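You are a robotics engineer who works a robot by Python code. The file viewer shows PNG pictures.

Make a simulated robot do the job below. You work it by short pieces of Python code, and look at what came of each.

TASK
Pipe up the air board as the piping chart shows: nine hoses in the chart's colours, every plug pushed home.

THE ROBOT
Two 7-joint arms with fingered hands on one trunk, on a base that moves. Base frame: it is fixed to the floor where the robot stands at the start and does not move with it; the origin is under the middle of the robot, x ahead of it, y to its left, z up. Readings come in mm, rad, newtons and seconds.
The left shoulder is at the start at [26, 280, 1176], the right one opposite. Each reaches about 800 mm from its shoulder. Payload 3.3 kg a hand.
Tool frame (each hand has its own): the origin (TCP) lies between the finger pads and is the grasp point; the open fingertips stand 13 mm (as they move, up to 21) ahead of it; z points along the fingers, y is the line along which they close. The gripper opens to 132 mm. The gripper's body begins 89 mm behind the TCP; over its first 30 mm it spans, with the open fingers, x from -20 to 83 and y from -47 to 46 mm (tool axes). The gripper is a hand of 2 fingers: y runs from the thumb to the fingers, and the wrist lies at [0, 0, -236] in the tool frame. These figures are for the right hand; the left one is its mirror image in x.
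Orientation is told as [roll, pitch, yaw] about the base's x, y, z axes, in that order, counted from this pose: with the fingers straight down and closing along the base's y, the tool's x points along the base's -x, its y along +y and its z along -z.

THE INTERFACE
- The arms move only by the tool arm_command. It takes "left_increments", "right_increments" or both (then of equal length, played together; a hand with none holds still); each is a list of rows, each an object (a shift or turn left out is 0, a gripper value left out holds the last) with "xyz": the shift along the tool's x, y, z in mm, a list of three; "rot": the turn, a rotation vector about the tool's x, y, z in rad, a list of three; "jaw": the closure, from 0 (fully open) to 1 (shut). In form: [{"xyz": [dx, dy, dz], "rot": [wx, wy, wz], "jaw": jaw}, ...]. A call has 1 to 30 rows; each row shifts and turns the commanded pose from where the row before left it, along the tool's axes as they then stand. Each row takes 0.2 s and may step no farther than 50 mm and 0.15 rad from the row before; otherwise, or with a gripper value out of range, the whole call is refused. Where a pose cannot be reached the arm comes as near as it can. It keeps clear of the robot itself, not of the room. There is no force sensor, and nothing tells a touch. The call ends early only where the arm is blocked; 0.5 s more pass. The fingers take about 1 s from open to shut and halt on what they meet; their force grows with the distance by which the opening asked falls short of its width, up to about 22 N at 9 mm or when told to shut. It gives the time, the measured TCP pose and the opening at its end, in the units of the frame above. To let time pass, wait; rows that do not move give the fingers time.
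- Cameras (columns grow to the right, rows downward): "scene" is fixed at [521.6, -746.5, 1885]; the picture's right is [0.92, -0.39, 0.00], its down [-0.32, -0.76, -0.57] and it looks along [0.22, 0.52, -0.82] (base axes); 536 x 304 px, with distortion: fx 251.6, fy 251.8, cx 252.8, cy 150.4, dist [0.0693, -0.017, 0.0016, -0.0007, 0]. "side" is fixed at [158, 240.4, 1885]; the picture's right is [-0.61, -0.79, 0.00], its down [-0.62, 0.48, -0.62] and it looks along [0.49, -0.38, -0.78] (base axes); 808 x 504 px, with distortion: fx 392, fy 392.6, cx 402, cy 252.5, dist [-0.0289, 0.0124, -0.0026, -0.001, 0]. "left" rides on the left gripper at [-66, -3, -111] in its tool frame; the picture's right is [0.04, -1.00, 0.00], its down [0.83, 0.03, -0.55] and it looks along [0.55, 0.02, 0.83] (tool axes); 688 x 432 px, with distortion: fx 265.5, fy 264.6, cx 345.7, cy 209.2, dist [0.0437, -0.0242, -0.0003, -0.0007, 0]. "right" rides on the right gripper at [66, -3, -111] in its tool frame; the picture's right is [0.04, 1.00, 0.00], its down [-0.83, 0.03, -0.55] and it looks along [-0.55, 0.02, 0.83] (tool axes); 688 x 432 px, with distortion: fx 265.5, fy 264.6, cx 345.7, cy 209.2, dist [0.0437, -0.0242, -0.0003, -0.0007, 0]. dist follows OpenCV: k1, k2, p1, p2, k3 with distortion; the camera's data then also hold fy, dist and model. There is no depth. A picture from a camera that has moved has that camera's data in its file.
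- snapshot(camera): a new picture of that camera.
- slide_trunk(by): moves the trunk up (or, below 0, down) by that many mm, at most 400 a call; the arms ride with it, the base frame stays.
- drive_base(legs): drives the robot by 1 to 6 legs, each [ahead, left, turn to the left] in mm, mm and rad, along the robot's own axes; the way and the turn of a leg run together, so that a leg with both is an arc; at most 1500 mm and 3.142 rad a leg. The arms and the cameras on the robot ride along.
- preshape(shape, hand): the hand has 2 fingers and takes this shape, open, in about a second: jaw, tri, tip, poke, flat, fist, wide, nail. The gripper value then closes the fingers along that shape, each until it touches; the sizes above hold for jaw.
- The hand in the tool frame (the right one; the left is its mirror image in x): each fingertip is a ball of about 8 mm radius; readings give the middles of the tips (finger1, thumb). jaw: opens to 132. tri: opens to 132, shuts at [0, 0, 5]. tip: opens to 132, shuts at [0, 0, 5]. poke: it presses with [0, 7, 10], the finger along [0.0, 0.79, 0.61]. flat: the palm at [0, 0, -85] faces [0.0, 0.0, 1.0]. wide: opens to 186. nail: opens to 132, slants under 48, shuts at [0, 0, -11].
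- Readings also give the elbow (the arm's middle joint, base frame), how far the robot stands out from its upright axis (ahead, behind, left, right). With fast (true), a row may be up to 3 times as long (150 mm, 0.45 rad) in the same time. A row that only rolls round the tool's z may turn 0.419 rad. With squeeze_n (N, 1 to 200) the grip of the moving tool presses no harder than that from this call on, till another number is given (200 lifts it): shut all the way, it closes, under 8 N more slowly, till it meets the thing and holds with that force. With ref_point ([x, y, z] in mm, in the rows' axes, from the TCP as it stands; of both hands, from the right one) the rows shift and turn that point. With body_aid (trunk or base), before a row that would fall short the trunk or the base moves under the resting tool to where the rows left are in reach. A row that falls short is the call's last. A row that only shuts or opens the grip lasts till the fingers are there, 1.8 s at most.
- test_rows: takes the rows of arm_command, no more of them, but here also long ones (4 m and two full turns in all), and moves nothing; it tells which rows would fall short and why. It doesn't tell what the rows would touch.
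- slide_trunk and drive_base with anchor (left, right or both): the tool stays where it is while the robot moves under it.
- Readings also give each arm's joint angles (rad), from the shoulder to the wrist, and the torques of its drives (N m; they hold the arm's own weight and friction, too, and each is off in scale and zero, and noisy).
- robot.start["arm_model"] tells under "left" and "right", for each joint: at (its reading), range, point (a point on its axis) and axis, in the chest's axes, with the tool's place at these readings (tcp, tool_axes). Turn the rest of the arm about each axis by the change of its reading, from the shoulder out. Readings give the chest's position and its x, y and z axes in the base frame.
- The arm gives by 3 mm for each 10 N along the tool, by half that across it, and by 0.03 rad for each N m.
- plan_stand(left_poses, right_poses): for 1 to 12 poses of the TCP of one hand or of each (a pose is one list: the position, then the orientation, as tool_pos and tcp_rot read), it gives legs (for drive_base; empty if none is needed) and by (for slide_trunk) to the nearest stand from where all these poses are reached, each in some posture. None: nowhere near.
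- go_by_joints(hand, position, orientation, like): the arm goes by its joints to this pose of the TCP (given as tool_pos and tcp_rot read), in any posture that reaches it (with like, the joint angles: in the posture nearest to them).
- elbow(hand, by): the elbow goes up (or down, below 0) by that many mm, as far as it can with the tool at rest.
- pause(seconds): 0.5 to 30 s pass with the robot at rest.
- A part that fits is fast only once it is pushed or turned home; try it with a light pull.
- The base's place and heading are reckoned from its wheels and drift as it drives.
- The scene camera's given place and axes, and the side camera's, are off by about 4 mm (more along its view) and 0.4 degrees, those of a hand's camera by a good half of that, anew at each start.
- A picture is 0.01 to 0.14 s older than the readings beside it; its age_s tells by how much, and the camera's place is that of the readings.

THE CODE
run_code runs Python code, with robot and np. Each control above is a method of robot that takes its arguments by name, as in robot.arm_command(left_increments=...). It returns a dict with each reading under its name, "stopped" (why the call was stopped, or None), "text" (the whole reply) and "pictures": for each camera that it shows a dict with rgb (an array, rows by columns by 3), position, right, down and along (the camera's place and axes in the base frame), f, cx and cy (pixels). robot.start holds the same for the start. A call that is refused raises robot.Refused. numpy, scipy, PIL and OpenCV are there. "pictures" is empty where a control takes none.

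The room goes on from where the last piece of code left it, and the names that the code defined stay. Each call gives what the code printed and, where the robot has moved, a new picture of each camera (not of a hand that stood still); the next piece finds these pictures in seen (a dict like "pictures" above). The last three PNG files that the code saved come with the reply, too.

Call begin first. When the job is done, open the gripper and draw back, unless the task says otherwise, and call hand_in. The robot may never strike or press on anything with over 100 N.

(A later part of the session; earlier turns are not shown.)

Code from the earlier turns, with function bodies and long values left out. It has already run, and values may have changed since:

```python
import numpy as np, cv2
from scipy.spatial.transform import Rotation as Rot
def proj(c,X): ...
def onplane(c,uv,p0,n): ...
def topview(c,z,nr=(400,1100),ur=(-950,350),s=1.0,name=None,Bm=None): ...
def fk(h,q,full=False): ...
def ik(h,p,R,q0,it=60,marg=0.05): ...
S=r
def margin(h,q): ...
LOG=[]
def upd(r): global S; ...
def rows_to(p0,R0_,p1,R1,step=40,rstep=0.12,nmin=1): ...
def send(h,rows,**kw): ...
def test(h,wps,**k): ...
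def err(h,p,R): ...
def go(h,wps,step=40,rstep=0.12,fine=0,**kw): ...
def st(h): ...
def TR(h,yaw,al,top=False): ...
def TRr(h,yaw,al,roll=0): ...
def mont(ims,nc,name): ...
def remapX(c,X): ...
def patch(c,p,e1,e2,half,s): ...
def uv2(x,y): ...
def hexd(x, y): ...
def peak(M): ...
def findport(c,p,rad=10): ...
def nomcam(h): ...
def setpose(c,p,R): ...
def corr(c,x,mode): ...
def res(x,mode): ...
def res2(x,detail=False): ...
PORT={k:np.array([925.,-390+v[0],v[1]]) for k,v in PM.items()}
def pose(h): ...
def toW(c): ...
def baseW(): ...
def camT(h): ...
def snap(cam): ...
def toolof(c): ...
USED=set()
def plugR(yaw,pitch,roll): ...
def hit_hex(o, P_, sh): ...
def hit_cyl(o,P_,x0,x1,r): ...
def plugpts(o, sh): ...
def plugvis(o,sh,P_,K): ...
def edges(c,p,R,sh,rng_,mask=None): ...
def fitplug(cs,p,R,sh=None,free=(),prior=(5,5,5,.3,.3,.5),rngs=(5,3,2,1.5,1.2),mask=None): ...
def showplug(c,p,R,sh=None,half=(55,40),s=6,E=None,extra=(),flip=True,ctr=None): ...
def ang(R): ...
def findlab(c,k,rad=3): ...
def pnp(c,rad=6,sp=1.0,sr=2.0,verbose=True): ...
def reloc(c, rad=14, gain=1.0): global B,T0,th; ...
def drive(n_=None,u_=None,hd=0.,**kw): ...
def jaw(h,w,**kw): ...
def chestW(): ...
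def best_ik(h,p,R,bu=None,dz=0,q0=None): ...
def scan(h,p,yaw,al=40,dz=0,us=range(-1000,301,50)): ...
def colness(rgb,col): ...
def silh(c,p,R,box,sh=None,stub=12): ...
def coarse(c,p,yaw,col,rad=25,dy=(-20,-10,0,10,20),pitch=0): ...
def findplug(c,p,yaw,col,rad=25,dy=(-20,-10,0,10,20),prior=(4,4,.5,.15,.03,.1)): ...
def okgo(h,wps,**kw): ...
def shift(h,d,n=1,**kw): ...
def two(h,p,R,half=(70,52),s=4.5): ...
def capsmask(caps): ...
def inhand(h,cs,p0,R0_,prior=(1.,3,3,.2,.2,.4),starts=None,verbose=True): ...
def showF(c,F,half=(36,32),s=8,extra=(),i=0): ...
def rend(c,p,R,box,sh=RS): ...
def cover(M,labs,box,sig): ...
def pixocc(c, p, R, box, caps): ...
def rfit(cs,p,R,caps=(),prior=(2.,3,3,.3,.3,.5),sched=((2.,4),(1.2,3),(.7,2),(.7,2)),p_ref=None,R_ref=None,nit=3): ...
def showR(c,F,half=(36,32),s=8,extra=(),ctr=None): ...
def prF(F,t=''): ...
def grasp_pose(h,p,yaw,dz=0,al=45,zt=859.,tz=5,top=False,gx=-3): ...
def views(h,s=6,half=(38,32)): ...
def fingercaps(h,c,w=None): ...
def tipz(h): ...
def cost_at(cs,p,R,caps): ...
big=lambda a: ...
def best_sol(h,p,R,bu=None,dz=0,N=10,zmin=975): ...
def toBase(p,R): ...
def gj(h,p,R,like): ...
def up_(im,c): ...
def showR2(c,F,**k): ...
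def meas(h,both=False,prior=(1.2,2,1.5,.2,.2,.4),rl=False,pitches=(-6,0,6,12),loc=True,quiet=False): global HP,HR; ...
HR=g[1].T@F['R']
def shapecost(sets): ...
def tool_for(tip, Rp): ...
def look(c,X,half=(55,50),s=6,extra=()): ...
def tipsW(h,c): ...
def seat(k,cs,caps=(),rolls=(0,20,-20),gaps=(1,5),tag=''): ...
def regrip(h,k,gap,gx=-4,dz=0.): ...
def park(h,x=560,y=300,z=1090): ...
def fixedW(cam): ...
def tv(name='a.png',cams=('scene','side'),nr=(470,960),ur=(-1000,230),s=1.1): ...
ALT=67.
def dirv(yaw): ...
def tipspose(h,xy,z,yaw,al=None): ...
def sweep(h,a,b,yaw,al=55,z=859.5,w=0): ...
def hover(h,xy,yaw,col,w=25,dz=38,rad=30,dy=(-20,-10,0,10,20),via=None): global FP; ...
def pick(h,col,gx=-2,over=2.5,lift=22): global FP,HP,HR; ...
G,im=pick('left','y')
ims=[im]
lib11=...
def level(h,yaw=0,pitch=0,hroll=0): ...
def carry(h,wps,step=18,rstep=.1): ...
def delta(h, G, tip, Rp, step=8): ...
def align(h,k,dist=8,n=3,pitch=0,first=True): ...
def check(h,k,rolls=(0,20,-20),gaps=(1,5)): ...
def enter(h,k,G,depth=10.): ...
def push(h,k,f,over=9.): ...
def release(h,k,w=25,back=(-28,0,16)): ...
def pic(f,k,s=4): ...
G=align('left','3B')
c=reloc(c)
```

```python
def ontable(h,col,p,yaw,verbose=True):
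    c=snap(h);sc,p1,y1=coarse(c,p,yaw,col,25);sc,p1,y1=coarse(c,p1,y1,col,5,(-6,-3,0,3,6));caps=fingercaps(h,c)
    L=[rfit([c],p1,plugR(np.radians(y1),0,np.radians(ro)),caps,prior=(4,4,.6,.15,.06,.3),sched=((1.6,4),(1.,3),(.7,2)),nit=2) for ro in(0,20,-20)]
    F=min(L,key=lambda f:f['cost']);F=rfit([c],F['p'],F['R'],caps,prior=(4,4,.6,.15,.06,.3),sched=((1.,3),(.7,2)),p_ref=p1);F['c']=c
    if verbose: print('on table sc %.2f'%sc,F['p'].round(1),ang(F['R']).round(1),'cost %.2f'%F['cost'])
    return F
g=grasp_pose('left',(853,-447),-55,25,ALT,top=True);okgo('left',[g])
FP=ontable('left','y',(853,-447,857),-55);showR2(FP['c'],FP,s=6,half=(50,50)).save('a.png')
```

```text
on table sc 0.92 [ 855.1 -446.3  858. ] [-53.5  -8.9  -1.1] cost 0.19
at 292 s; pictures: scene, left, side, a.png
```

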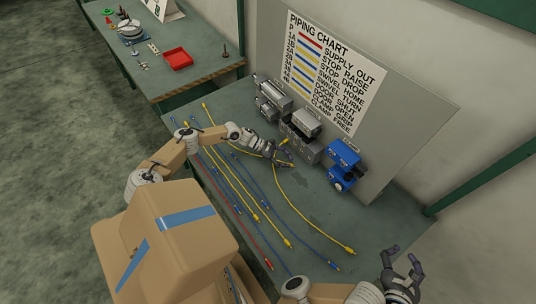

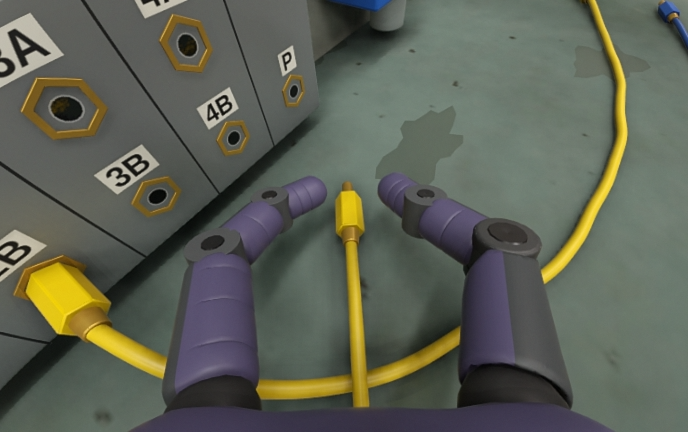

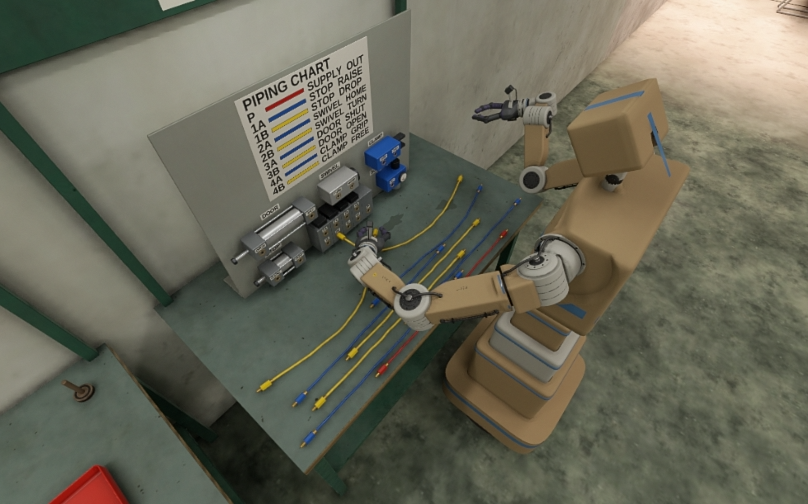

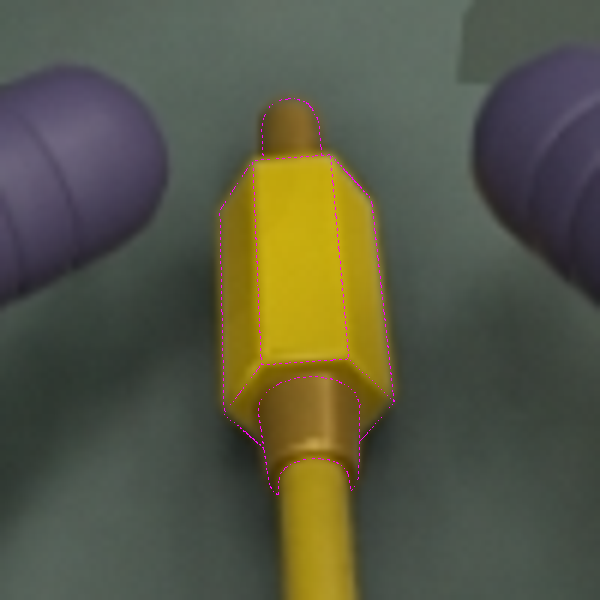

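```python
def rollR(R,axis,deg): return Rot.from_rotvec(np.array(axis)*np.radians(deg)).as_matrix()@R
def tipsz(h,c):
    tp,tR=toolof(c);w=S[h+'_gripper_width'];return [tp+tR@[0,sg*(w/2+8),4.8] for sg in(1,-1)]
def ballgap(h,c,G):
    return ''
yw=ang(FP['R'])[0];ax=dirv(yw);Rg=rollR(TR('left',yw,ALT,True),ax,9)
jaw('left',21)
tg=FP['p']-6.5*FP['R'][:,0];tg[2]=861.0
okgo('left',[(tg+[0,0,9]-4.8*Rg[:,2],Rg)],step=12)
FP=ontable('left','y',FP['p'],yw);tg=FP['p']-6.5*FP['R'][:,0];print(tg);tg[2]=860.0
d=tg-tipsW('left',FP['c']);t0=np.array(S['left_joint torques']);shift('left',d-[0,0,.8],3)
c=snap('left');tp,tR=toolof(c);print(tipsz('left',c),(np.array(S['left_joint torques'])-t0)[[0,3,5]])
HP=tR.T@(FP['p']-tp);HR=tR.T@FP['R'];ims=[]
def mm(h='left',pitches=(0,),**k):
    G=meas(h,pitches=pitches,loc=False,prior=(1.5,2,1.5,.2,.2,.6),**k);y=G['R'].T@G['tR'][:,1];print('      t',S['time_s'],'closing line vs corner %.1f'%((np.degrees(np.arctan2(y[2],y[1]))+30)%60-30));ims.append(showR2(G['cs'][0],G,s=4,half=(34,46)));return G
send('left',[{'jaw':1.0}],squeeze_n=8);G=mm()
send('left',[{'jaw':1.0}],squeeze_n=200);G=mm()
shift('left',[0,0,15],3);G=mm()
upd(robot.pause(seconds=3));G=mm()
mont(ims,4,'a.png')
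```

```text
on table sc 0.90 [ 855.1 -445.2  857.9] [-53.6  -9.1   0.8] cost 0.26
[ 851.33 -440.01  858.96]
[array([ 865.48, -430.56,  865.85]), array([ 836.74, -451.45,  860.07])] [-2.28 -0.88 -0.59]
[0] tip [ 872.8 -469.3  854.3] ang [-54.   -5.7  -6.6] cost 0.22 grip [-7.3 -0.7  2.8] w 11.3
      t 295.7 closing line vs corner 15.7
[0] tip [ 872.6 -468.9  854.9] ang [-55.4  -4.8 -10. ] cost 0.26 grip [-6.6 -1.3  2.3] w 11.3
      t 296.4 closing line vs corner 19.0
[0] tip [ 873.1 -469.7  868.7] ang [-54.6  -5.2  -9.3] cost 0.22 grip [-6.9 -1.   2.4] w 11.1
      t 297.3 closing line vs corner 18.4
[0] tip [ 873.3 -469.7  868.6] ang [-54.5  -5.1  -9.5] cost 0.22 grip [-7.  -1.   2.5] w 11.1
      t 300.3 closing line vs corner 18.6
at 300 s; pictures: scene, left, side, a.png
```

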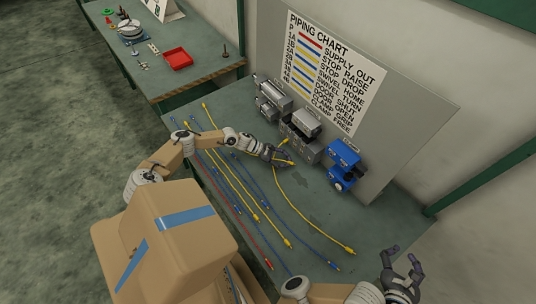

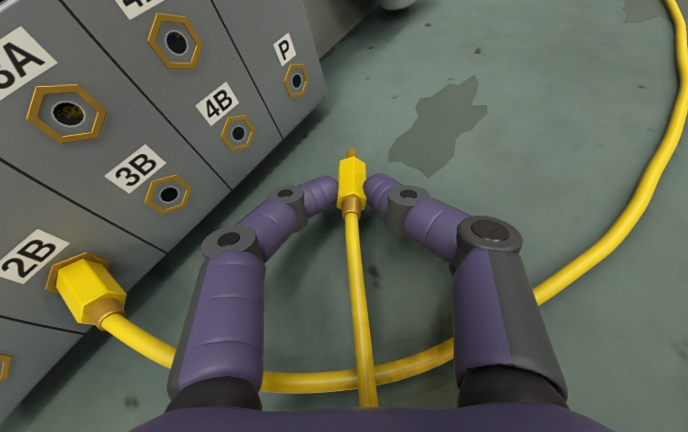

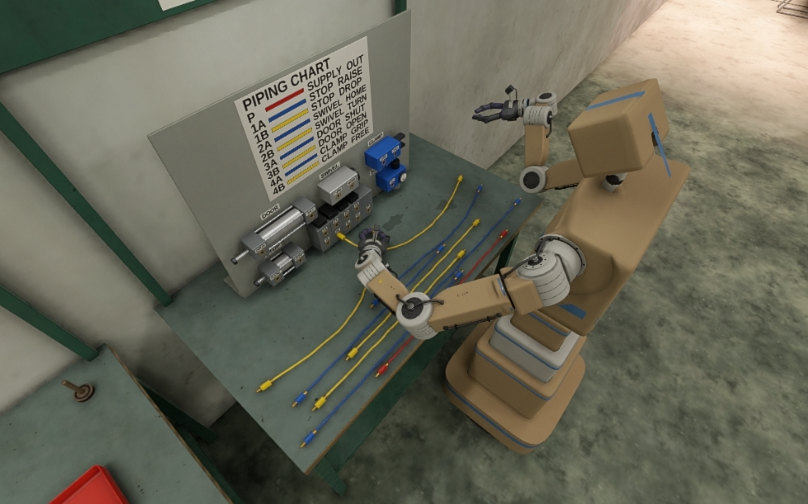

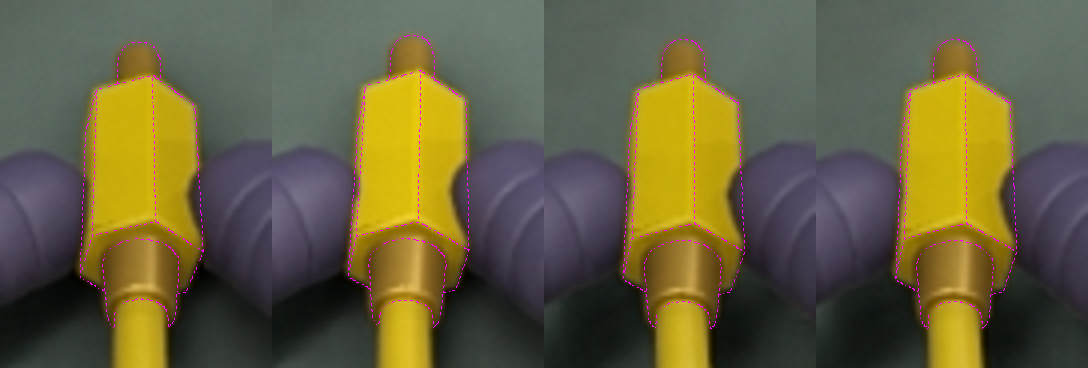

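```python
ims=[]
for w in[(850,-430,880,-40),(845,-410,882,-20),(850,-392,884,0)]:
    carry('left',[w],step=10,rstep=.08);G=mm()
    if S['left_gripper_width']<9.5: break
mont(ims,4,'a.png')
```

```text
left p [ 840.1 -423.3  884.9] yaw -38.2 alpha 72.2 roll 0.0 w 11.1 q [ 0.75  0.86 -1.04  1.46 -0.16  0.08  2.59] elb [ 428. -166. 1038.]
[0] tip [ 871.2 -448.4  881.6] ang [-39.8   0.8 -20. ] cost 0.23 grip [-6.6 -0.9  2.1] w 11.1
      t 301.7 closing line vs corner 20.1
left p [ 835.1 -406.7  885.9] yaw -18.4 alpha 71.2 roll -0.0 w 11.1 q [ 0.6   0.84 -0.98  1.71  0.07 -0.42  2.58] elb [ 405. -173. 1014.]
[0] tip [ 872.8 -420.6  883. ] ang [-20.6   0.5 -21.3] cost 0.23 grip [-6.1 -0.8  1.7] w 11.1
      t 303.0 closing line vs corner 21.3
left p [ 838.6 -390.4  888. ] yaw 1.6 alpha 70.7 roll -0.0 w 10.0 q [ 0.58  0.66 -1.04  1.75  0.5  -0.84  2.34] elb [ 417. -218.  985.]
[0] tip [ 879.2 -390.2  884.8] ang [  0.1   0.7 -21.3] cost 0.21 grip [-6.7 -0.8  2.1] w 10.0
      t 304.5 closing line vs corner 21.3
at 304 s; pictures: scene, left, side, a.png
```

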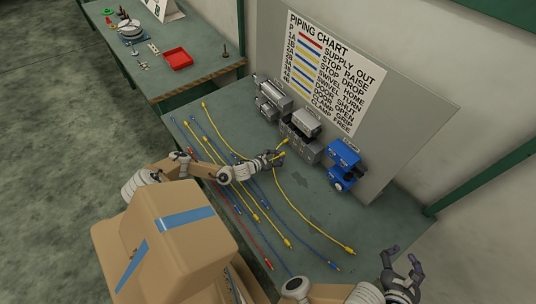

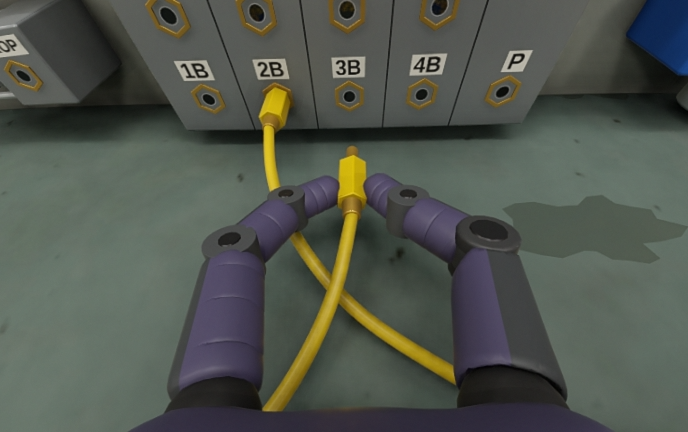

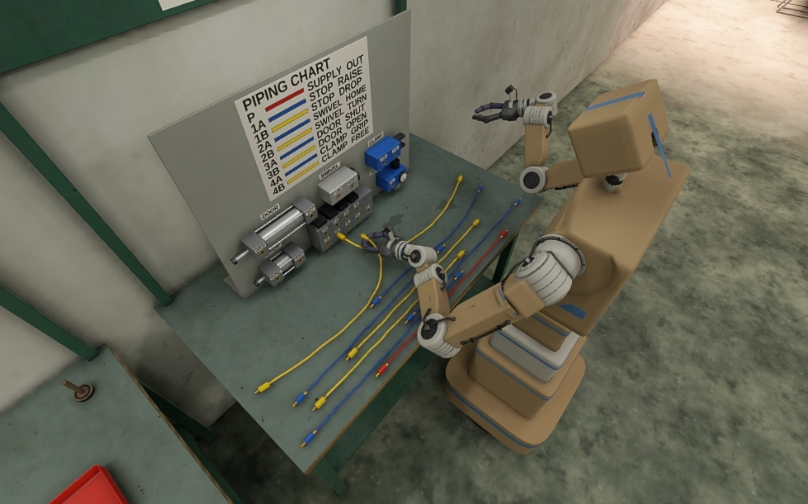

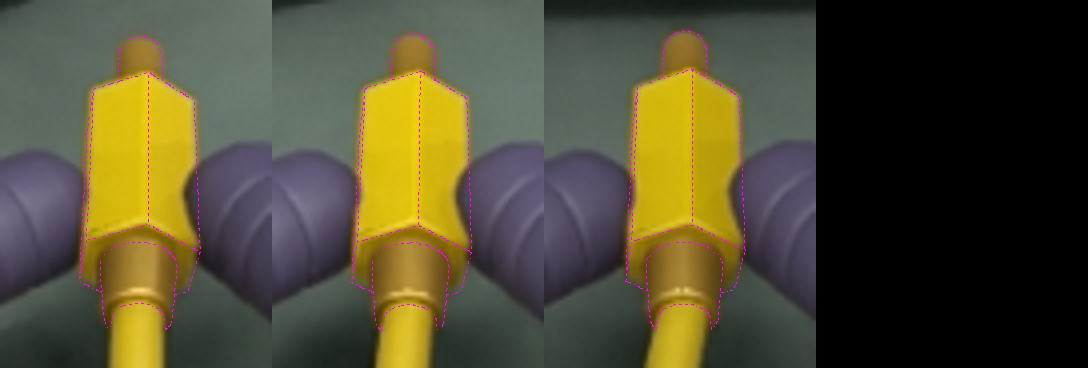

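```python
G=align('left','3B');ims=[showR2(G['cs'][0],G,s=4,half=(44,48),extra=[PORT['3B']],ctr=G['tip'])]
if np.abs(G['tip']-PORT['3B'])[1:].max()<1 and S['left_gripper_width']>9:
    f=enter('left','3B',G);ims.append(pic(f,'3B'))
mont(ims,3,'a.png')
```

```text
pnp left 12 d [-0.3 -1.3  0.9 -2.4  1.7 -0. ] rms 0.19
[12] tip [ 878.7 -391.8  885.6] ang [  0.1   0.6 -21.4] cost 0.22 grip [-6.7 -0.8  2.1] w 10.0
[13] tip [ 917.5 -390.2  889.8] ang [ -0.1   1.3 -21.6] cost 0.28 grip [-6.6 -0.8  2.1] w 10.0
[13] 3B gap 10.0 off [-0.5  0. ] ang [  1.3   1.  -23.1] cost 0.25
    tips-port [-28.1  -0.5   0.6] w 9.9
at 307 s; pictures: scene, left, side, a.png
```

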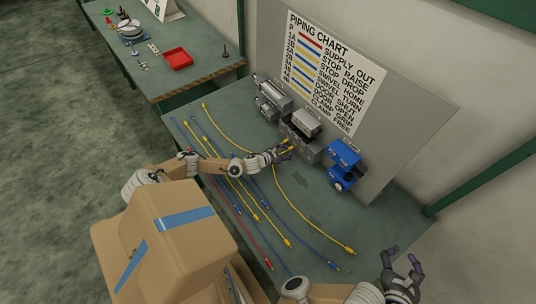

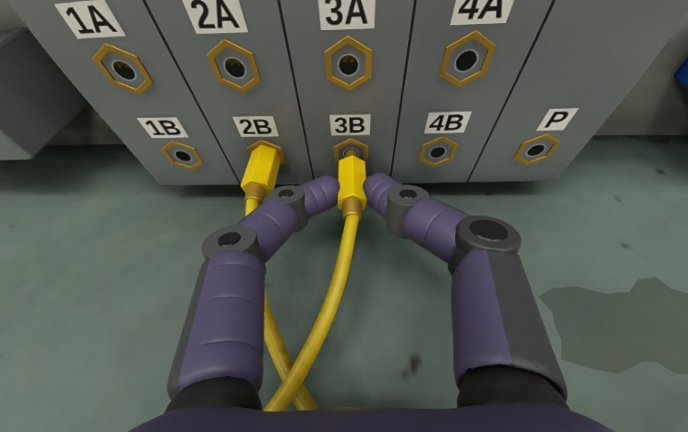

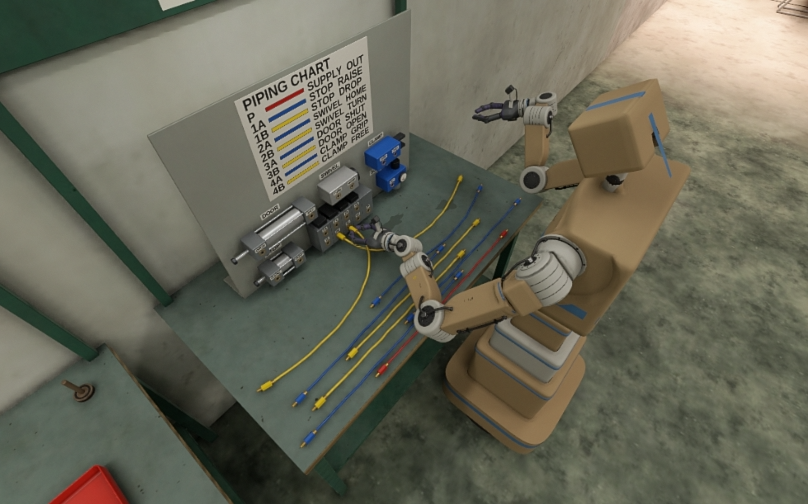

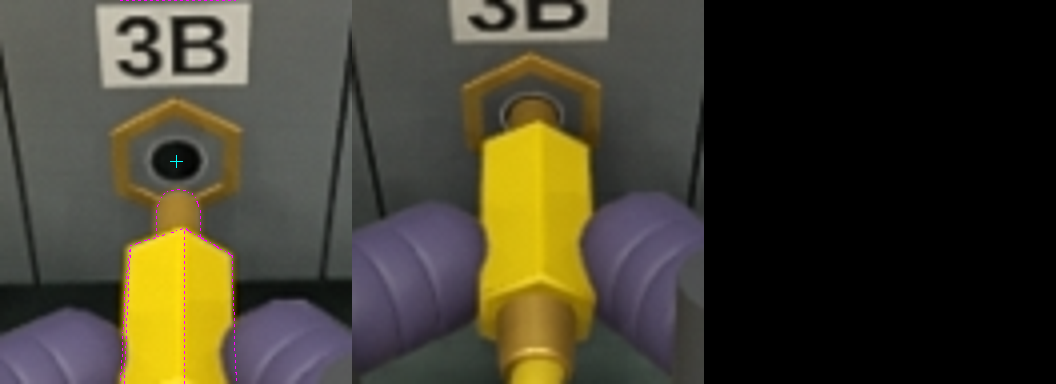

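```python
shift('left',[0,0,-.7])
f=push('left','3B',f,over=7.5);ims=[pic(f,'3B')]
f=release('left','3B',w=22);ims.append(pic(f,'3B'));f2=seat('2B',[f['c']],fingercaps('left',f['c']),rolls=(20,),gaps=(1,));mont(ims,2,'a.png')
```

```text
[14] 3B gap 0.7 off [ 0. -0.] ang [ -0.2   0.5 -25.7] cost 0.41
    tips-port [-16.1  -0.8  -0. ] w 13.0
[16] 3B gap 0.5 off [0.1 0. ] ang [ -0.   -0.2 -23.8] cost 0.28
    tips-port [-41.5   0.7  16.1] w 20.9
 2B gap 0.6 off [0.1 0. ] ang [ 0.2  0.1 25.8] cost 0.32
at 313 s; pictures: scene, left, side, a.png
```

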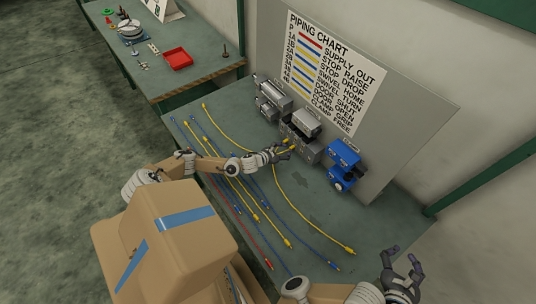

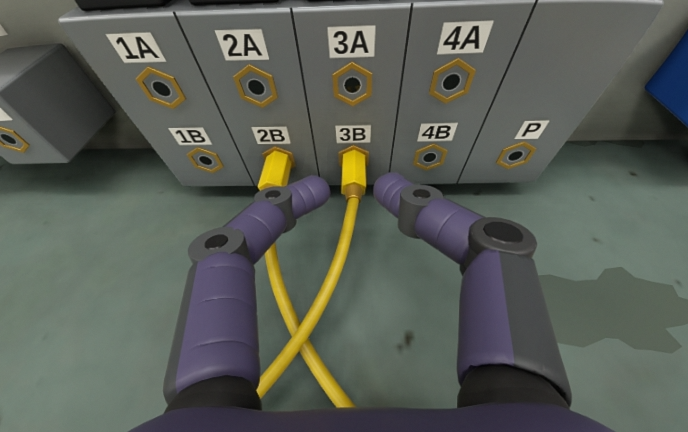

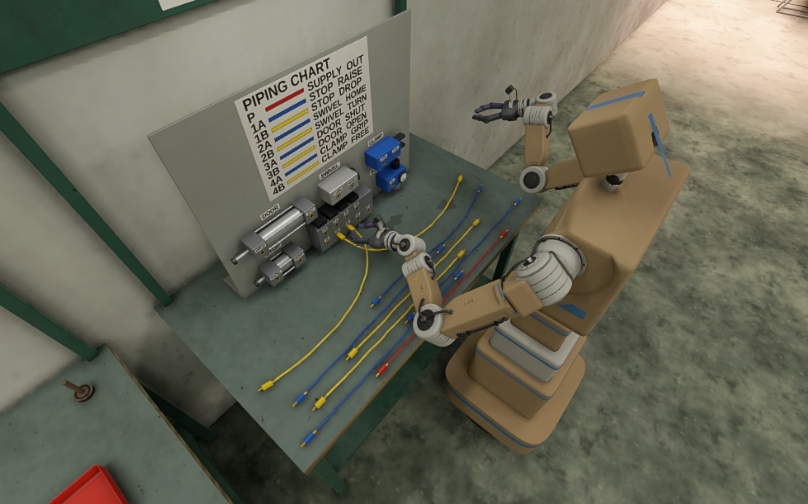

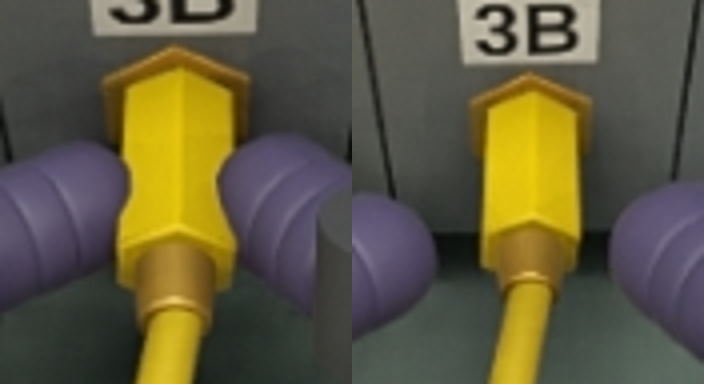

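```python
USED.add('3B')
lib12=r'''
other=lambda h:'left' if h=='right' else 'right'
MA=52.;HA=50.
def stage(h,xy,yaw,col,hy=None,base=None,rad=30):
    # main hand h hovers behind the plug, the helper before its stem
    global FP,FH
    o=other(h);hy=yaw+180 if hy is None else hy;p=np.array([xy[0],xy[1],857.])
    gm=tipspose(h,p-22*dirv(yaw),900,yaw,MA);gh=tipspose(o,p+60*dirv(yaw),897,hy,HA)
    okgo(h,[(gm[0]+[0,0,45],gm[1]),gm]);jaw(h,22)
    c=snap(h);FP=findplug(c,p,yaw,col,rad=rad,prior=(4,4,.03,.15,.01,.1));yaw2=ang(FP['R'])[0];p=FP['p']
    gh=tipspose(o,p+55*dirv(yaw2),895,hy+yaw2-yaw,HA);jaw(o,0,squeeze_n=10)
    okgo(o,[(gh[0]+[0,0,50],gh[1]),gh])
    c2=snap(o);FH=findplug(c2,p,yaw2,col,rad=12,dy=(-5,0,5),prior=(4,4,.03,.15,.01,.1));FH['c']=c2;st(h);st(o)
    return [showplug(c,FP['p'],FP['R'],half=(90,70),s=3.5,flip=False),showplug(c2,FH['p'],FH['R'],half=(90,70),s=3.5,flip=False)]
def press(h,px=25.,z=861.3):
    o=other(h);yw=ang(FH['R'])[0];tg=FH['p']+px*dirv(yw);tg[2]=873;d=tg-tipsW(o,FH['c']);R=pose(o)[1]
    rows=[[d[0]/2,d[1]/2,d[2]/4]]*2+[[0,0,d[2]/2]]+[[0,0,(z-873)/4]]*4
    t0=np.array(S[o+'_joint torques']);send(o,[{'xyz':list(map(float,R.T@np.array(v)))} for v in rows])
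    c=snap(o);print('helper tips',tipsW(o,c).round(1),'want',tg.round(1)[:2],'dtorque',(np.array(S[o+'_joint torques'])-t0)[[0,3,5]]);return c
def tilted(h,p0,yaw,pitches=(-16,-10,-4),verbose=True):
    # fit a plug that rests on its front bottom edge
    c=snap(h);caps=fingercaps(h,c);o=other(h);tp,tR=pose(o);caps=caps+[(tp+tR@[0,sg*7.5,4.8],tp+tR@[0,sg*20,-14],9.5) for sg in(1,-1)];L=[]
    piv=p0+13.4*dirv(yaw)-[0,0,7]
    for pt in pitches:
        R=plugR(np.radians(yaw),np.radians(pt),0);p=piv+R@[-13.4,0,7]
        L.append(rfit([c],p,R,caps,prior=(3,3,.5,.12,.12,.2),sched=((2,4),(1.2,3),(.7,2)),nit=2))
    F=min(L,key=lambda f:f['cost']);F=rfit([c],F['p'],F['R'],caps,prior=(3,3,.5,.12,.12,.2),sched=((1.,3),(.7,2)))
    # slide along the line of sight till its lowest front corner lies on the bench
    an=np.radians(np.arange(0,360,60));low=(F['p']+np.c_[np.full(6,13.4),8.05*np.cos(an),8.05*np.sin(an)]@F['R'].T)[:,2].min()
    v=F['p']-c['position'];F['raw']=F['p'].copy();F['p']=F['p']+v*(850-low)/v[2];F['c']=c
    if verbose: print('tilted',F['p'].round(1),ang(F['R']).round(1),'cost %.2f'%F['cost'],'slide z %.1f'%(850-low))
    return F
'''
open('lib12.py','w').write(lib12);exec(lib12)
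shift('left',[-40,0,50],2)
okgo('left',[tipspose('left',(760,-430),980,-45,55)])
drive(250,-570)
ims=stage('left',(569,-558),-90,'y');mont(ims,2,'a.png')
```

```text
base [ 249.08 -574.91    0.  ]
plug sc 0.93 [ 574.8 -557.9  857. ] [-90.4  -1.2   2.5] med 0.17 inl 74/95
right hand would fall short: row 2, 3, 4, 5, 6, 7, 8, 9, 10, 11, 12, 13 (row 2: joint 6 at its end (1 is at the shoulder); short by 11.0 mm and 0.035 rad; another posture of the arm reaches the last pose; with body_aid the robot looks for a place from which the rows are in reach)
right fingertips at the last pose, as now bent (base frame): [[705.0, -459.0, 895.0], [694.0, -462.0, 896.0]]
Traceback (most recent call last):
  File "code65", line 40, in <module>
    ims=stage('left',(569,-558),-90,'y');mont(ims,2,'a.png')
RuntimeError: out of reach
at 323 s; pictures: scene, right, left, side
```

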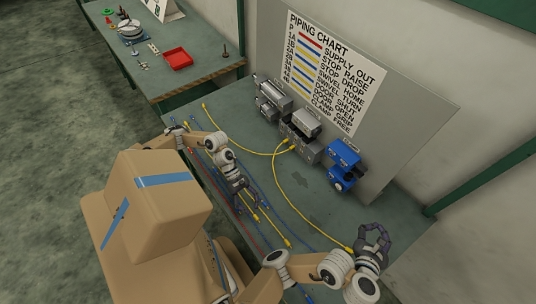

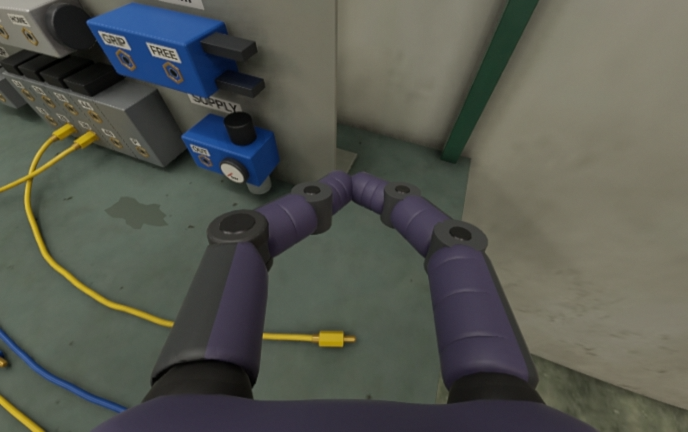

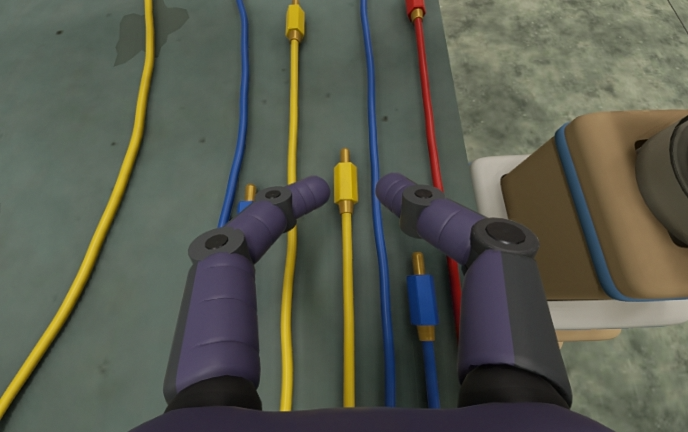

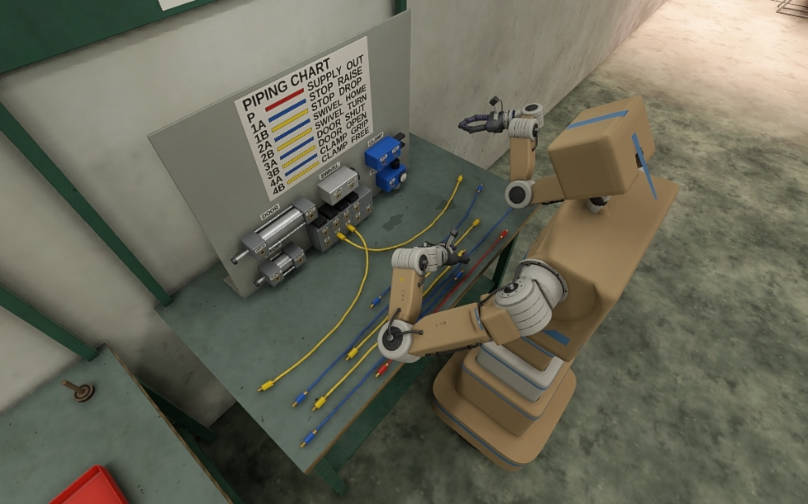

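```python
def pick_q(h,p,R,want=2.5):
    cp,cR=chestW();pc=cR.T@(np.array(p,float)-cp);Rc=cR.T@R;out=[]
    for q0 in ([1.6,.7,-1.9,1.5,-.5,.6,2.5],[1.2,.9,-1.2,1.9,-.8,.3,2.5],[.9,.6,-.9,1.6,-.5,-.3,2.4],[1.0,1.1,-1.0,1.9,-.9,.3,2.3],[.7,.7,-1,1.7,.2,-.9,2.6]):
        q,e=ik(h,pc,Rc,q0,it=50,marg=0.06)
        if e<5e-3 and q[6]>1.5:
            el=cR@fk(h,q,True)[2][3]+cp
            if el[2]>990: out.append((margin(h,q),q,el))
    out.sort(key=lambda a:-a[0]);return out
def ready(h,x=430,y=230,z=990,yaw=75,al=55):
    b=baseW();sg=1 if h=='left' else -1;p=np.array([b[0]+x,b[1]+sg*y,z]);R=TR(h,-yaw*sg,al,True)
    q=np.array(S[h+'_joint angles'])
    if q[6]>1.5 and q[2]<-.3:
        t_=test(h,[(p,R)])
        if 'every row' in t_['text']:
            go(h,[(p,R)]);st(h);return
    o=pick_q(h,p,R);gj(h,p,R,o[0][1])
ready('right')
ims=stage('left',FP['p'][:2],-90,'y');mont(ims,2,'a.png')
```

```text
right p [ 680.7 -805.3  989.6] yaw 75.1 alpha 55.1 roll 0.0 w 0.0 q [ 1.08  1.12 -0.87  1.78 -1.07  0.45  2.56] elb [  417. -1096.  1127.]
plug sc 0.93 [ 573.7 -558.2  857. ] [-90.6  -0.8   1.5] med 0.15 inl 77/94
plug sc 0.94 [ 573.6 -561.   857. ] [-89.8  -1.7   0.2] med 0.17 inl 68/84
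left p [ 573.8 -529.1  902.7] yaw -90.0 alpha 51.9 roll -0.0 w 22.3 q [ 0.86  0.67 -0.91  2.05 -1.12 -0.05  2.63] elb [ 471. -120. 1035.]
right p [ 570.6 -617.2  899.5] yaw 89.3 alpha 49.8 roll 0.0 w 0.0 q [ 0.97  0.72 -1.08  2.09 -1.01 -0.06  2.69] elb [  479. -1015.  1056.]
at 333 s; pictures: scene, right, left, side, a.png
```

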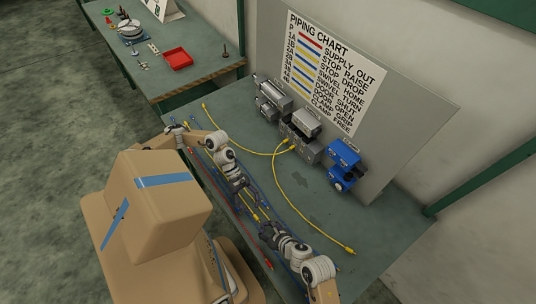

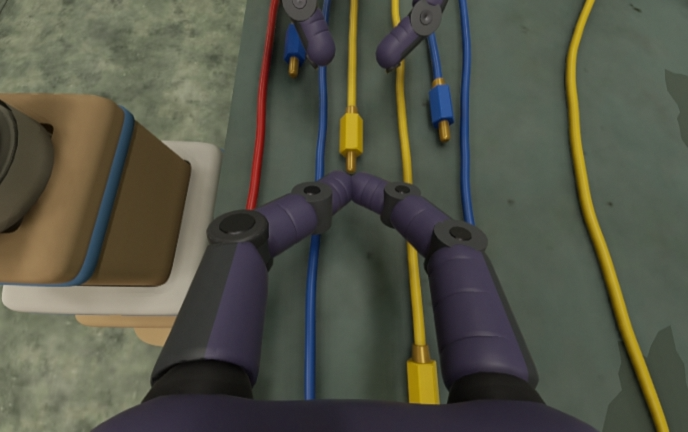

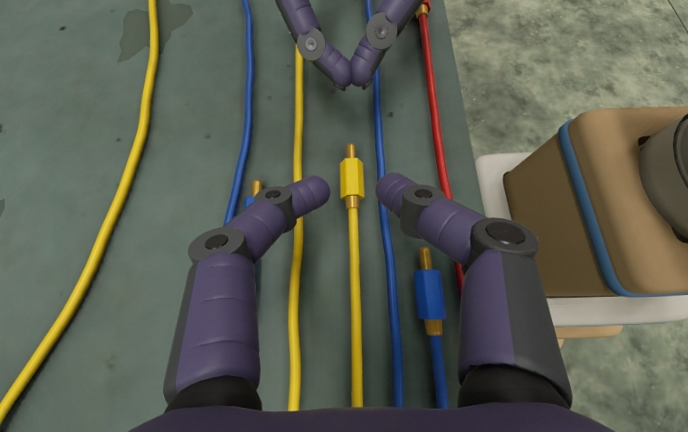

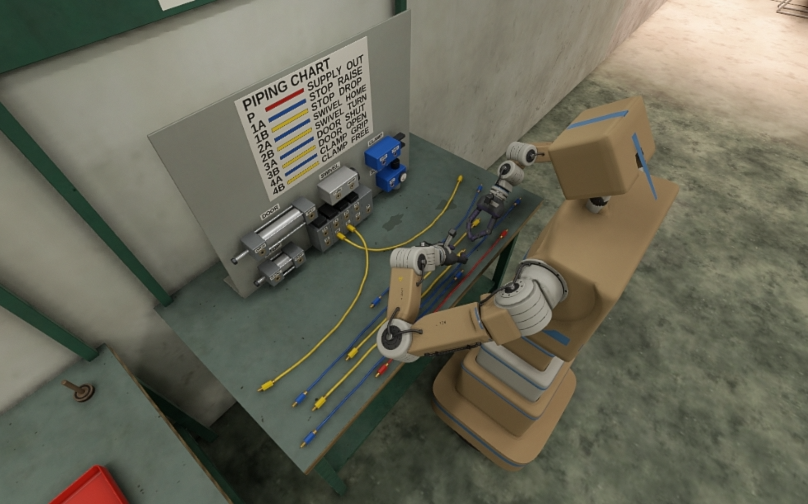

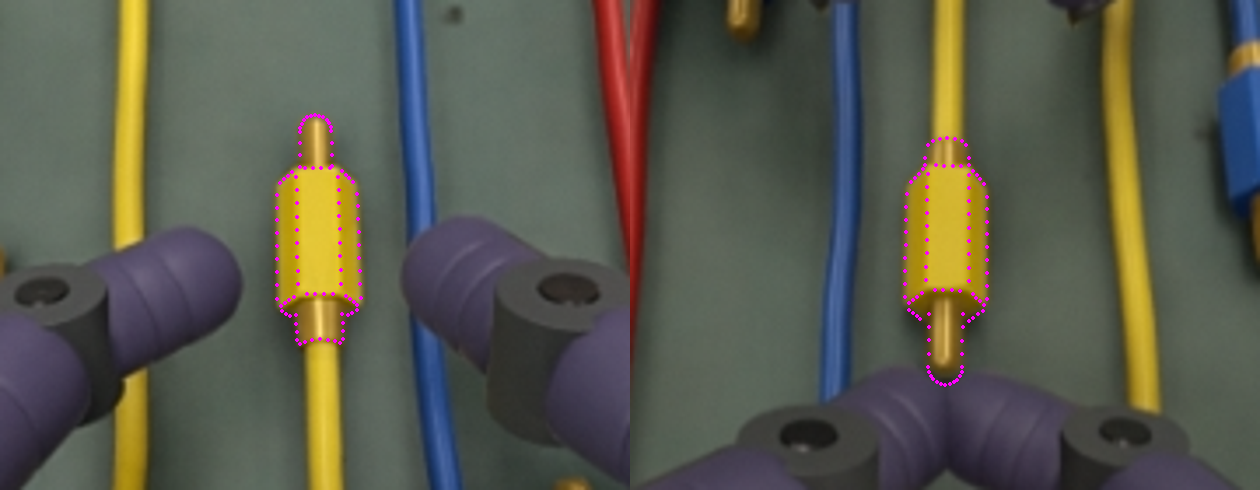

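```python
c=FH['c'];print(proj(c,tipsW('right',c)))
VOFF={'right':0.,'left':0.}
X=onplane(c,(351.5,187),tipsW('right',c),c['along']);tp,tR=toolof(c);VOFF['right']=float((tR.T@(X-tp))[1])
cx=[x for x in LOG if x['cam']=='left' and x['id']<FH['c']['id']]
cq=cx[-1];X=onplane(cq,(353.5,188),tipsW('left',cq),cq['along']);tp,tR=toolof(cq);VOFF['left']=float((tR.T@(X-tp))[1]);print(VOFF)
lib12=lib12.replace("d=tg-tipsW(o,FH['c']);R=pose(o)[1]","R=pose(o)[1];d=tg-tipsW(o,FH['c'])-VOFF[o]*R[:,1]");open('lib12.py','w').write(lib12);exec(lib12)
c2=press('left')
FT=tilted('left',FP['p'],ang(FP['R'])[0])
mont([showR2(FT['c'],dict(FT,p=FT['raw']),s=6,half=(50,55)),look(c2,FT['p'],s=6,half=(50,55))],2,'a.png')
```

```text
[345.96 187.85]
{'right': 2.7452162225155083, 'left': -1.1684138930319379}
helper tips [ 572.6 -583.7  862.1] want [ 573.7 -586. ] dtorque [-1.83 -0.05 -0.42]
tilted [ 574.8 -560.3  860.1] [-88.7 -14.3   0.8] cost 0.21 slide z 2.0
at 335 s; pictures: scene, right, side, a.png
```

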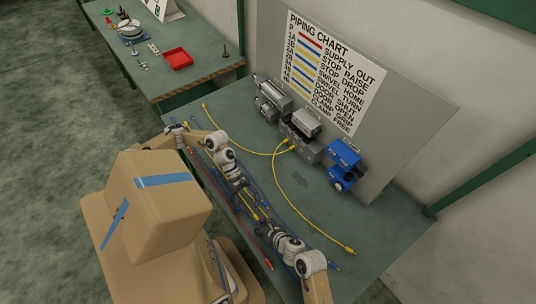

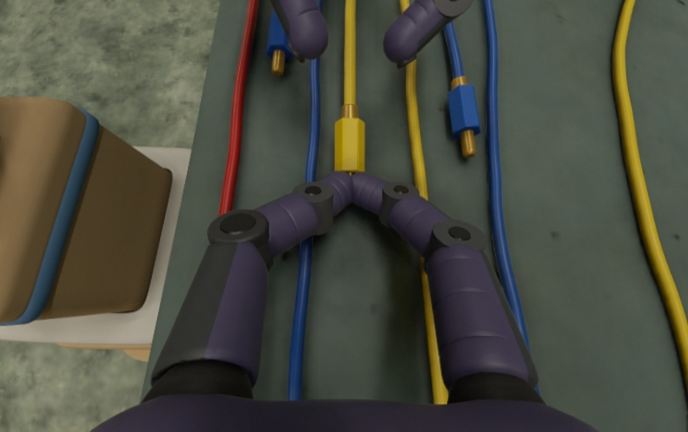

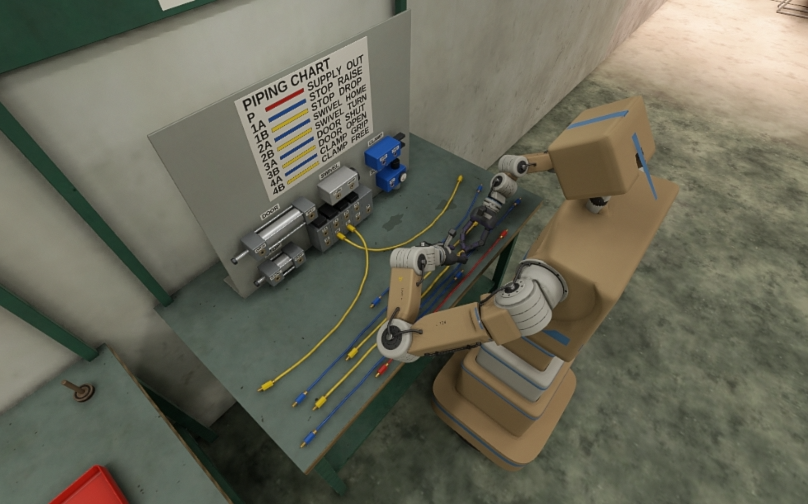

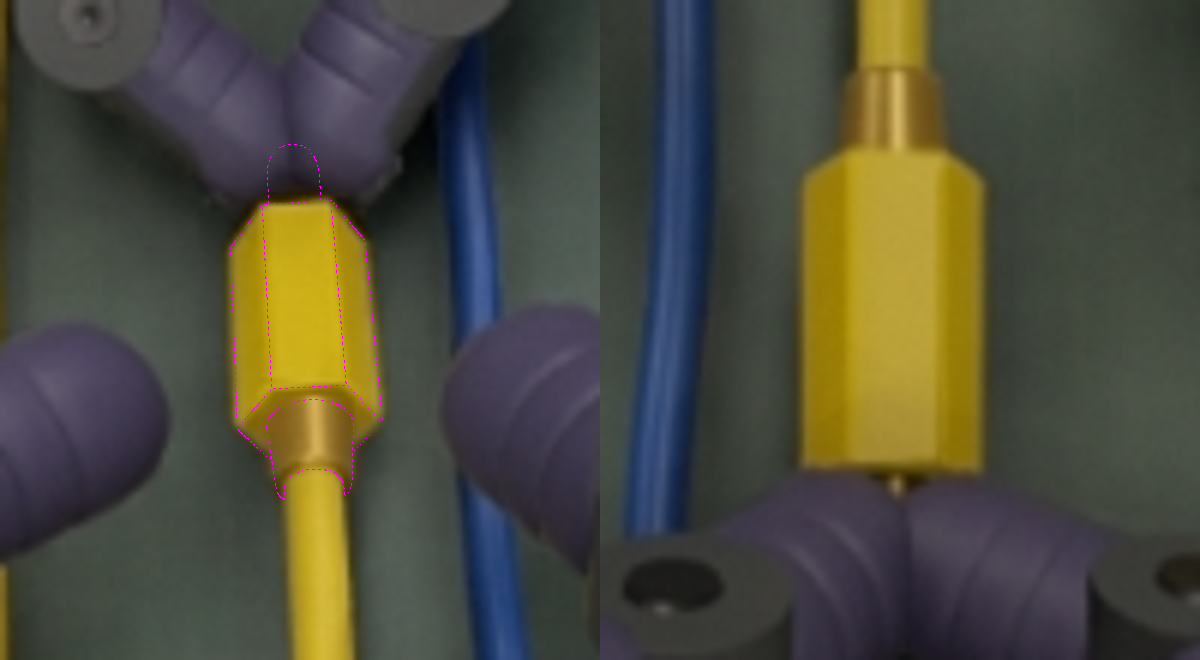

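```python
lib13=r'''
GOFF={'right':0.,'left':-1.0};BIAS=1.5
def meas(h,both=False,prior=(1.2,2,1.5,.2,.2,.4),rl=False,pitches=(-6,0,6,12),loc=True,quiet=False,rolls=(0,)):
    global HP,HR
    c=snap(h);c=reloc(c) if rl else (pnp(c,8,2,3,False) if loc else c);cs=[c]
    if both: cs.append(pnp(snap(other(h)),8,2,3,False))
    tp,tR=toolof(c);tips=tp+tR@[0,0,tipz(h)];caps=fingercaps(h,c);L=[];Rp=tR@HR;gr=Rp.T@(tips-(tp+tR@HP))
    for dp in pitches:
      for ro in rolls:
        R=Rot.from_rotvec(tR[:,1]*np.sign(tR[:,1]@np.cross([0,0,1],Rp[:,0]))*-np.radians(dp)).as_matrix()@Rp;p=tips-R@gr;R=R@Rot.from_euler('X',ro,degrees=True).as_matrix()
        v=p-c['position'];p=p+BIAS*v/np.linalg.norm(v)
        L.append(rfit(cs[:1],p,R,caps,prior=prior,sched=((1.6,4),(1.,3),(.7,2)),nit=2))
    best=min(L,key=lambda F:F['cost'])
    F=rfit(cs,best['p'],best['R'],caps,prior=prior,sched=((1.,3),(.7,2),(.7,2)));F['raw']=F['p'].copy()
    if not both: v=F['p']-c['position'];v/=np.linalg.norm(v);F['p']=F['p']-BIAS*v;F['tip']=F['p']+29*F['R'][:,0]
    F['grip']=F['R'].T@(tips-F['p']);F['pt']=tR.T@(F['p']-tp);F['Rt']=tR.T@F['R'];F['cs']=cs;F['tp'],F['tR']=tp,tR;F['tips']=tips
    y=F['R'].T@tR[:,1];F['flat']=(np.degrees(np.arctan2(y[2],y[1]))+30)%60-30
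    upv=np.cross(F['R'][:,0],tR[:,1]);upv*=np.sign(upv[2]);F['e']=float((tips-F['p'])@upv)
    F['seen']=float(np.mean([colness(c['rgb'],COL)[int(q[1]),int(q[0])] for q in proj(c,F['raw']+np.outer([-8,0,8],F['R'][:,0])+[0,0,5])]))
    if not quiet: print('[%d]'%c.get('np',0),'tip',F['tip'].round(1),'ang',ang(F['R']).round(1),'cost %.2f'%F['cost'],'gx %.1f e %.1f flat %.0f'%(F['grip'][0],F['e'],F['flat']),'w',S[h+'_gripper_width'],'seen %.1f'%F['seen'])
    if F['seen']<.3: raise RuntimeError('plug not seen in the grip')
    HP,HR=F['pt'],F['Rt'];return F
def gpic(G,**k): return showR2(G['cs'][0],dict(G,p=G['raw']),**{**dict(s=4,half=(44,48)),**k})
def take(h,roll,gx=-7.,lift=25):
    global HP,HR,FT
    o=other(h);yw=ang(FT['R'])[0];Rg=rollR(TR(h,yw,MA,True),dirv(yw),roll)
    tg=FT['p']+gx*FT['R'][:,0];c=FT['c'];tp,tR=toolof(c)
    r=send(h,rows_to(tp,tR,tg+[0,0,12]-4.8*Rg[:,2]-GOFF[h]*Rg[:,1],Rg,12,.08))
    FT=tilted(h,FP['p'],yw,pitches=(ang(FT['R'])[1],));tg=FT['p']+gx*FT['R'][:,0];d=tg-tipsW(h,FT['c'])-GOFF[h]*Rg[:,1]-[0,0,.7];R=pose(h)[1]
    send(h,[{'xyz':list(map(float,R.T@v))} for v in([d[0],d[1],d[2]*.3],[0,0,d[2]*.4],[0,0,d[2]*.3])])
    c=snap(h);tp,tR=toolof(c);print('tips-target',(tipsW(h,c)-tg).round(1));HP=tR.T@(FT['p']-tp);HR=tR.T@FT['R']
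    send(h,[{'jaw':1.0}],squeeze_n=8)
    shift(o,np.array([0,0,12.])+4*dirv(yw),2);send(h,[{'jaw':1.0}],squeeze_n=200);shift(o,np.array([0,0,30.])+50*dirv(yw),2)
    shift(h,[0,0,lift],3)
    return meas(h,pitches=(0,5),rolls=(0,-np.sign(roll)*12),loc=False,prior=(1.5,2,1.5,.2,.2,.6))
'''
open('lib13.py','w').write(lib13);exec(lib13);COL='y'
G=take('left',-12);gpic(G,s=6).save('a.png')
```

```text
tilted [ 574.1 -559.8  860.2] [-89.6 -14.7  -0.1] cost 0.24 slide z 0.1
tips-target [-0.  -0.3  1.9]
[0] tip [ 572.7 -587.2  878.8] ang [-90.8 -11.3   6.3] cost 0.21 gx -6.3 e -0.5 flat -19 w 10.1 seen 0.8
at 342 s; pictures: scene, right, left, side, a.png
```

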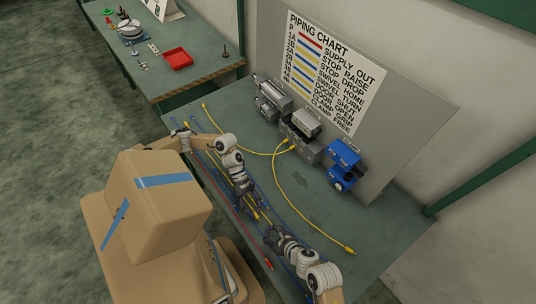

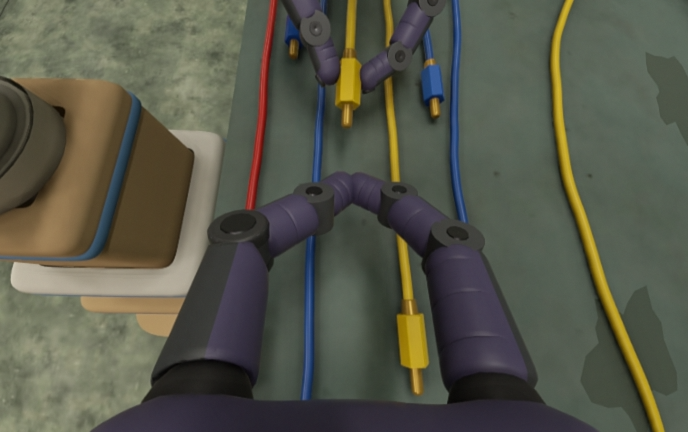

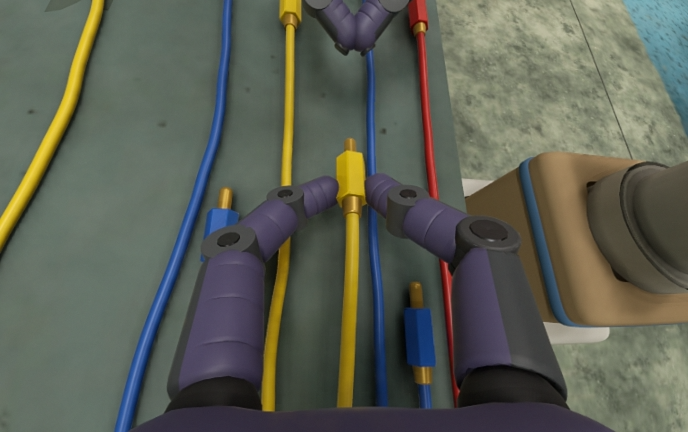

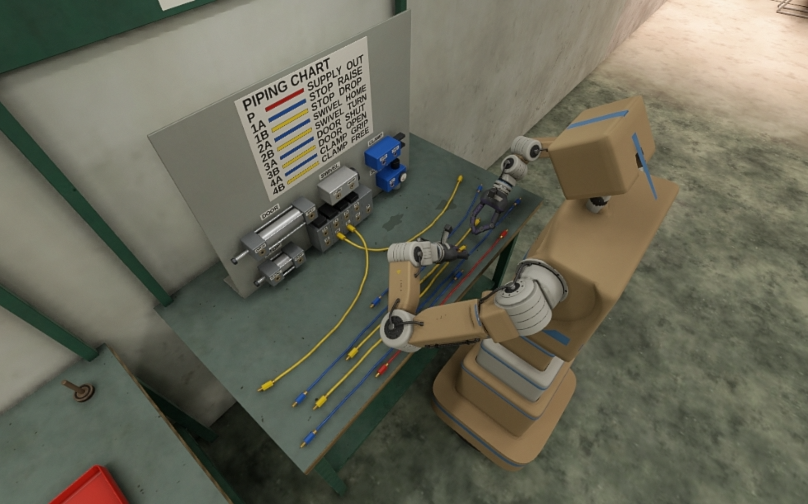

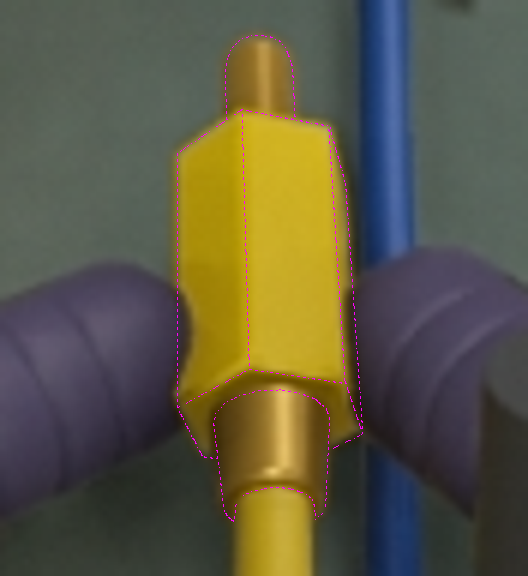

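```python
ready('right',430,290,1000)
carry('left',[(590,-540,950,-88),(690,-480,1020,-65)],step=20)
G=meas('left',loc=False,pitches=(0,8,16));ims=[gpic(G)]
carry('left',[(790,-370,990,-35),(845,-294,910,0)],step=20)
G=meas('left',loc=False,pitches=(-5,0,8));ims+=[gpic(G)];mont(ims,2,'a.png')
```

```text
right p [ 678.  -868.7 1000.1] yaw 74.9 alpha 55.1 roll -0.2 w 0.0 q [ 1.15  1.21 -0.89  1.62 -1.19  0.6   2.38] elb [  396. -1107.  1146.]
left p [ 686.8 -468.2 1022.2] yaw -65.1 alpha 63.4 roll -0.3 w 10.1 q [ 0.89  0.82 -0.62  2.09 -1.01 -0.07  2.93] elb [ 455.  -81. 1064.]
[0] tip [ 704.  -503.9 1022.1] ang [-64.7   1.8  18.4] cost 0.31 gx -6.5 e -0.4 flat -19 w 10.1 seen 0.8
left p [ 836.2 -296.7  913. ] yaw -0.5 alpha 61.3 roll -0.1 w 10.6 q [ 0.55  0.64 -0.66  1.85 -0.16 -1.01  2.59] elb [ 419. -121.  985.]
[0] tip [ 876.2 -296.1  912.7] ang [-0.1  1.8 21. ] cost 0.25 gx -6.5 e -0.4 flat -21 w 10.6 seen 1.0
at 350 s; pictures: scene, right, left, side, a.png
```

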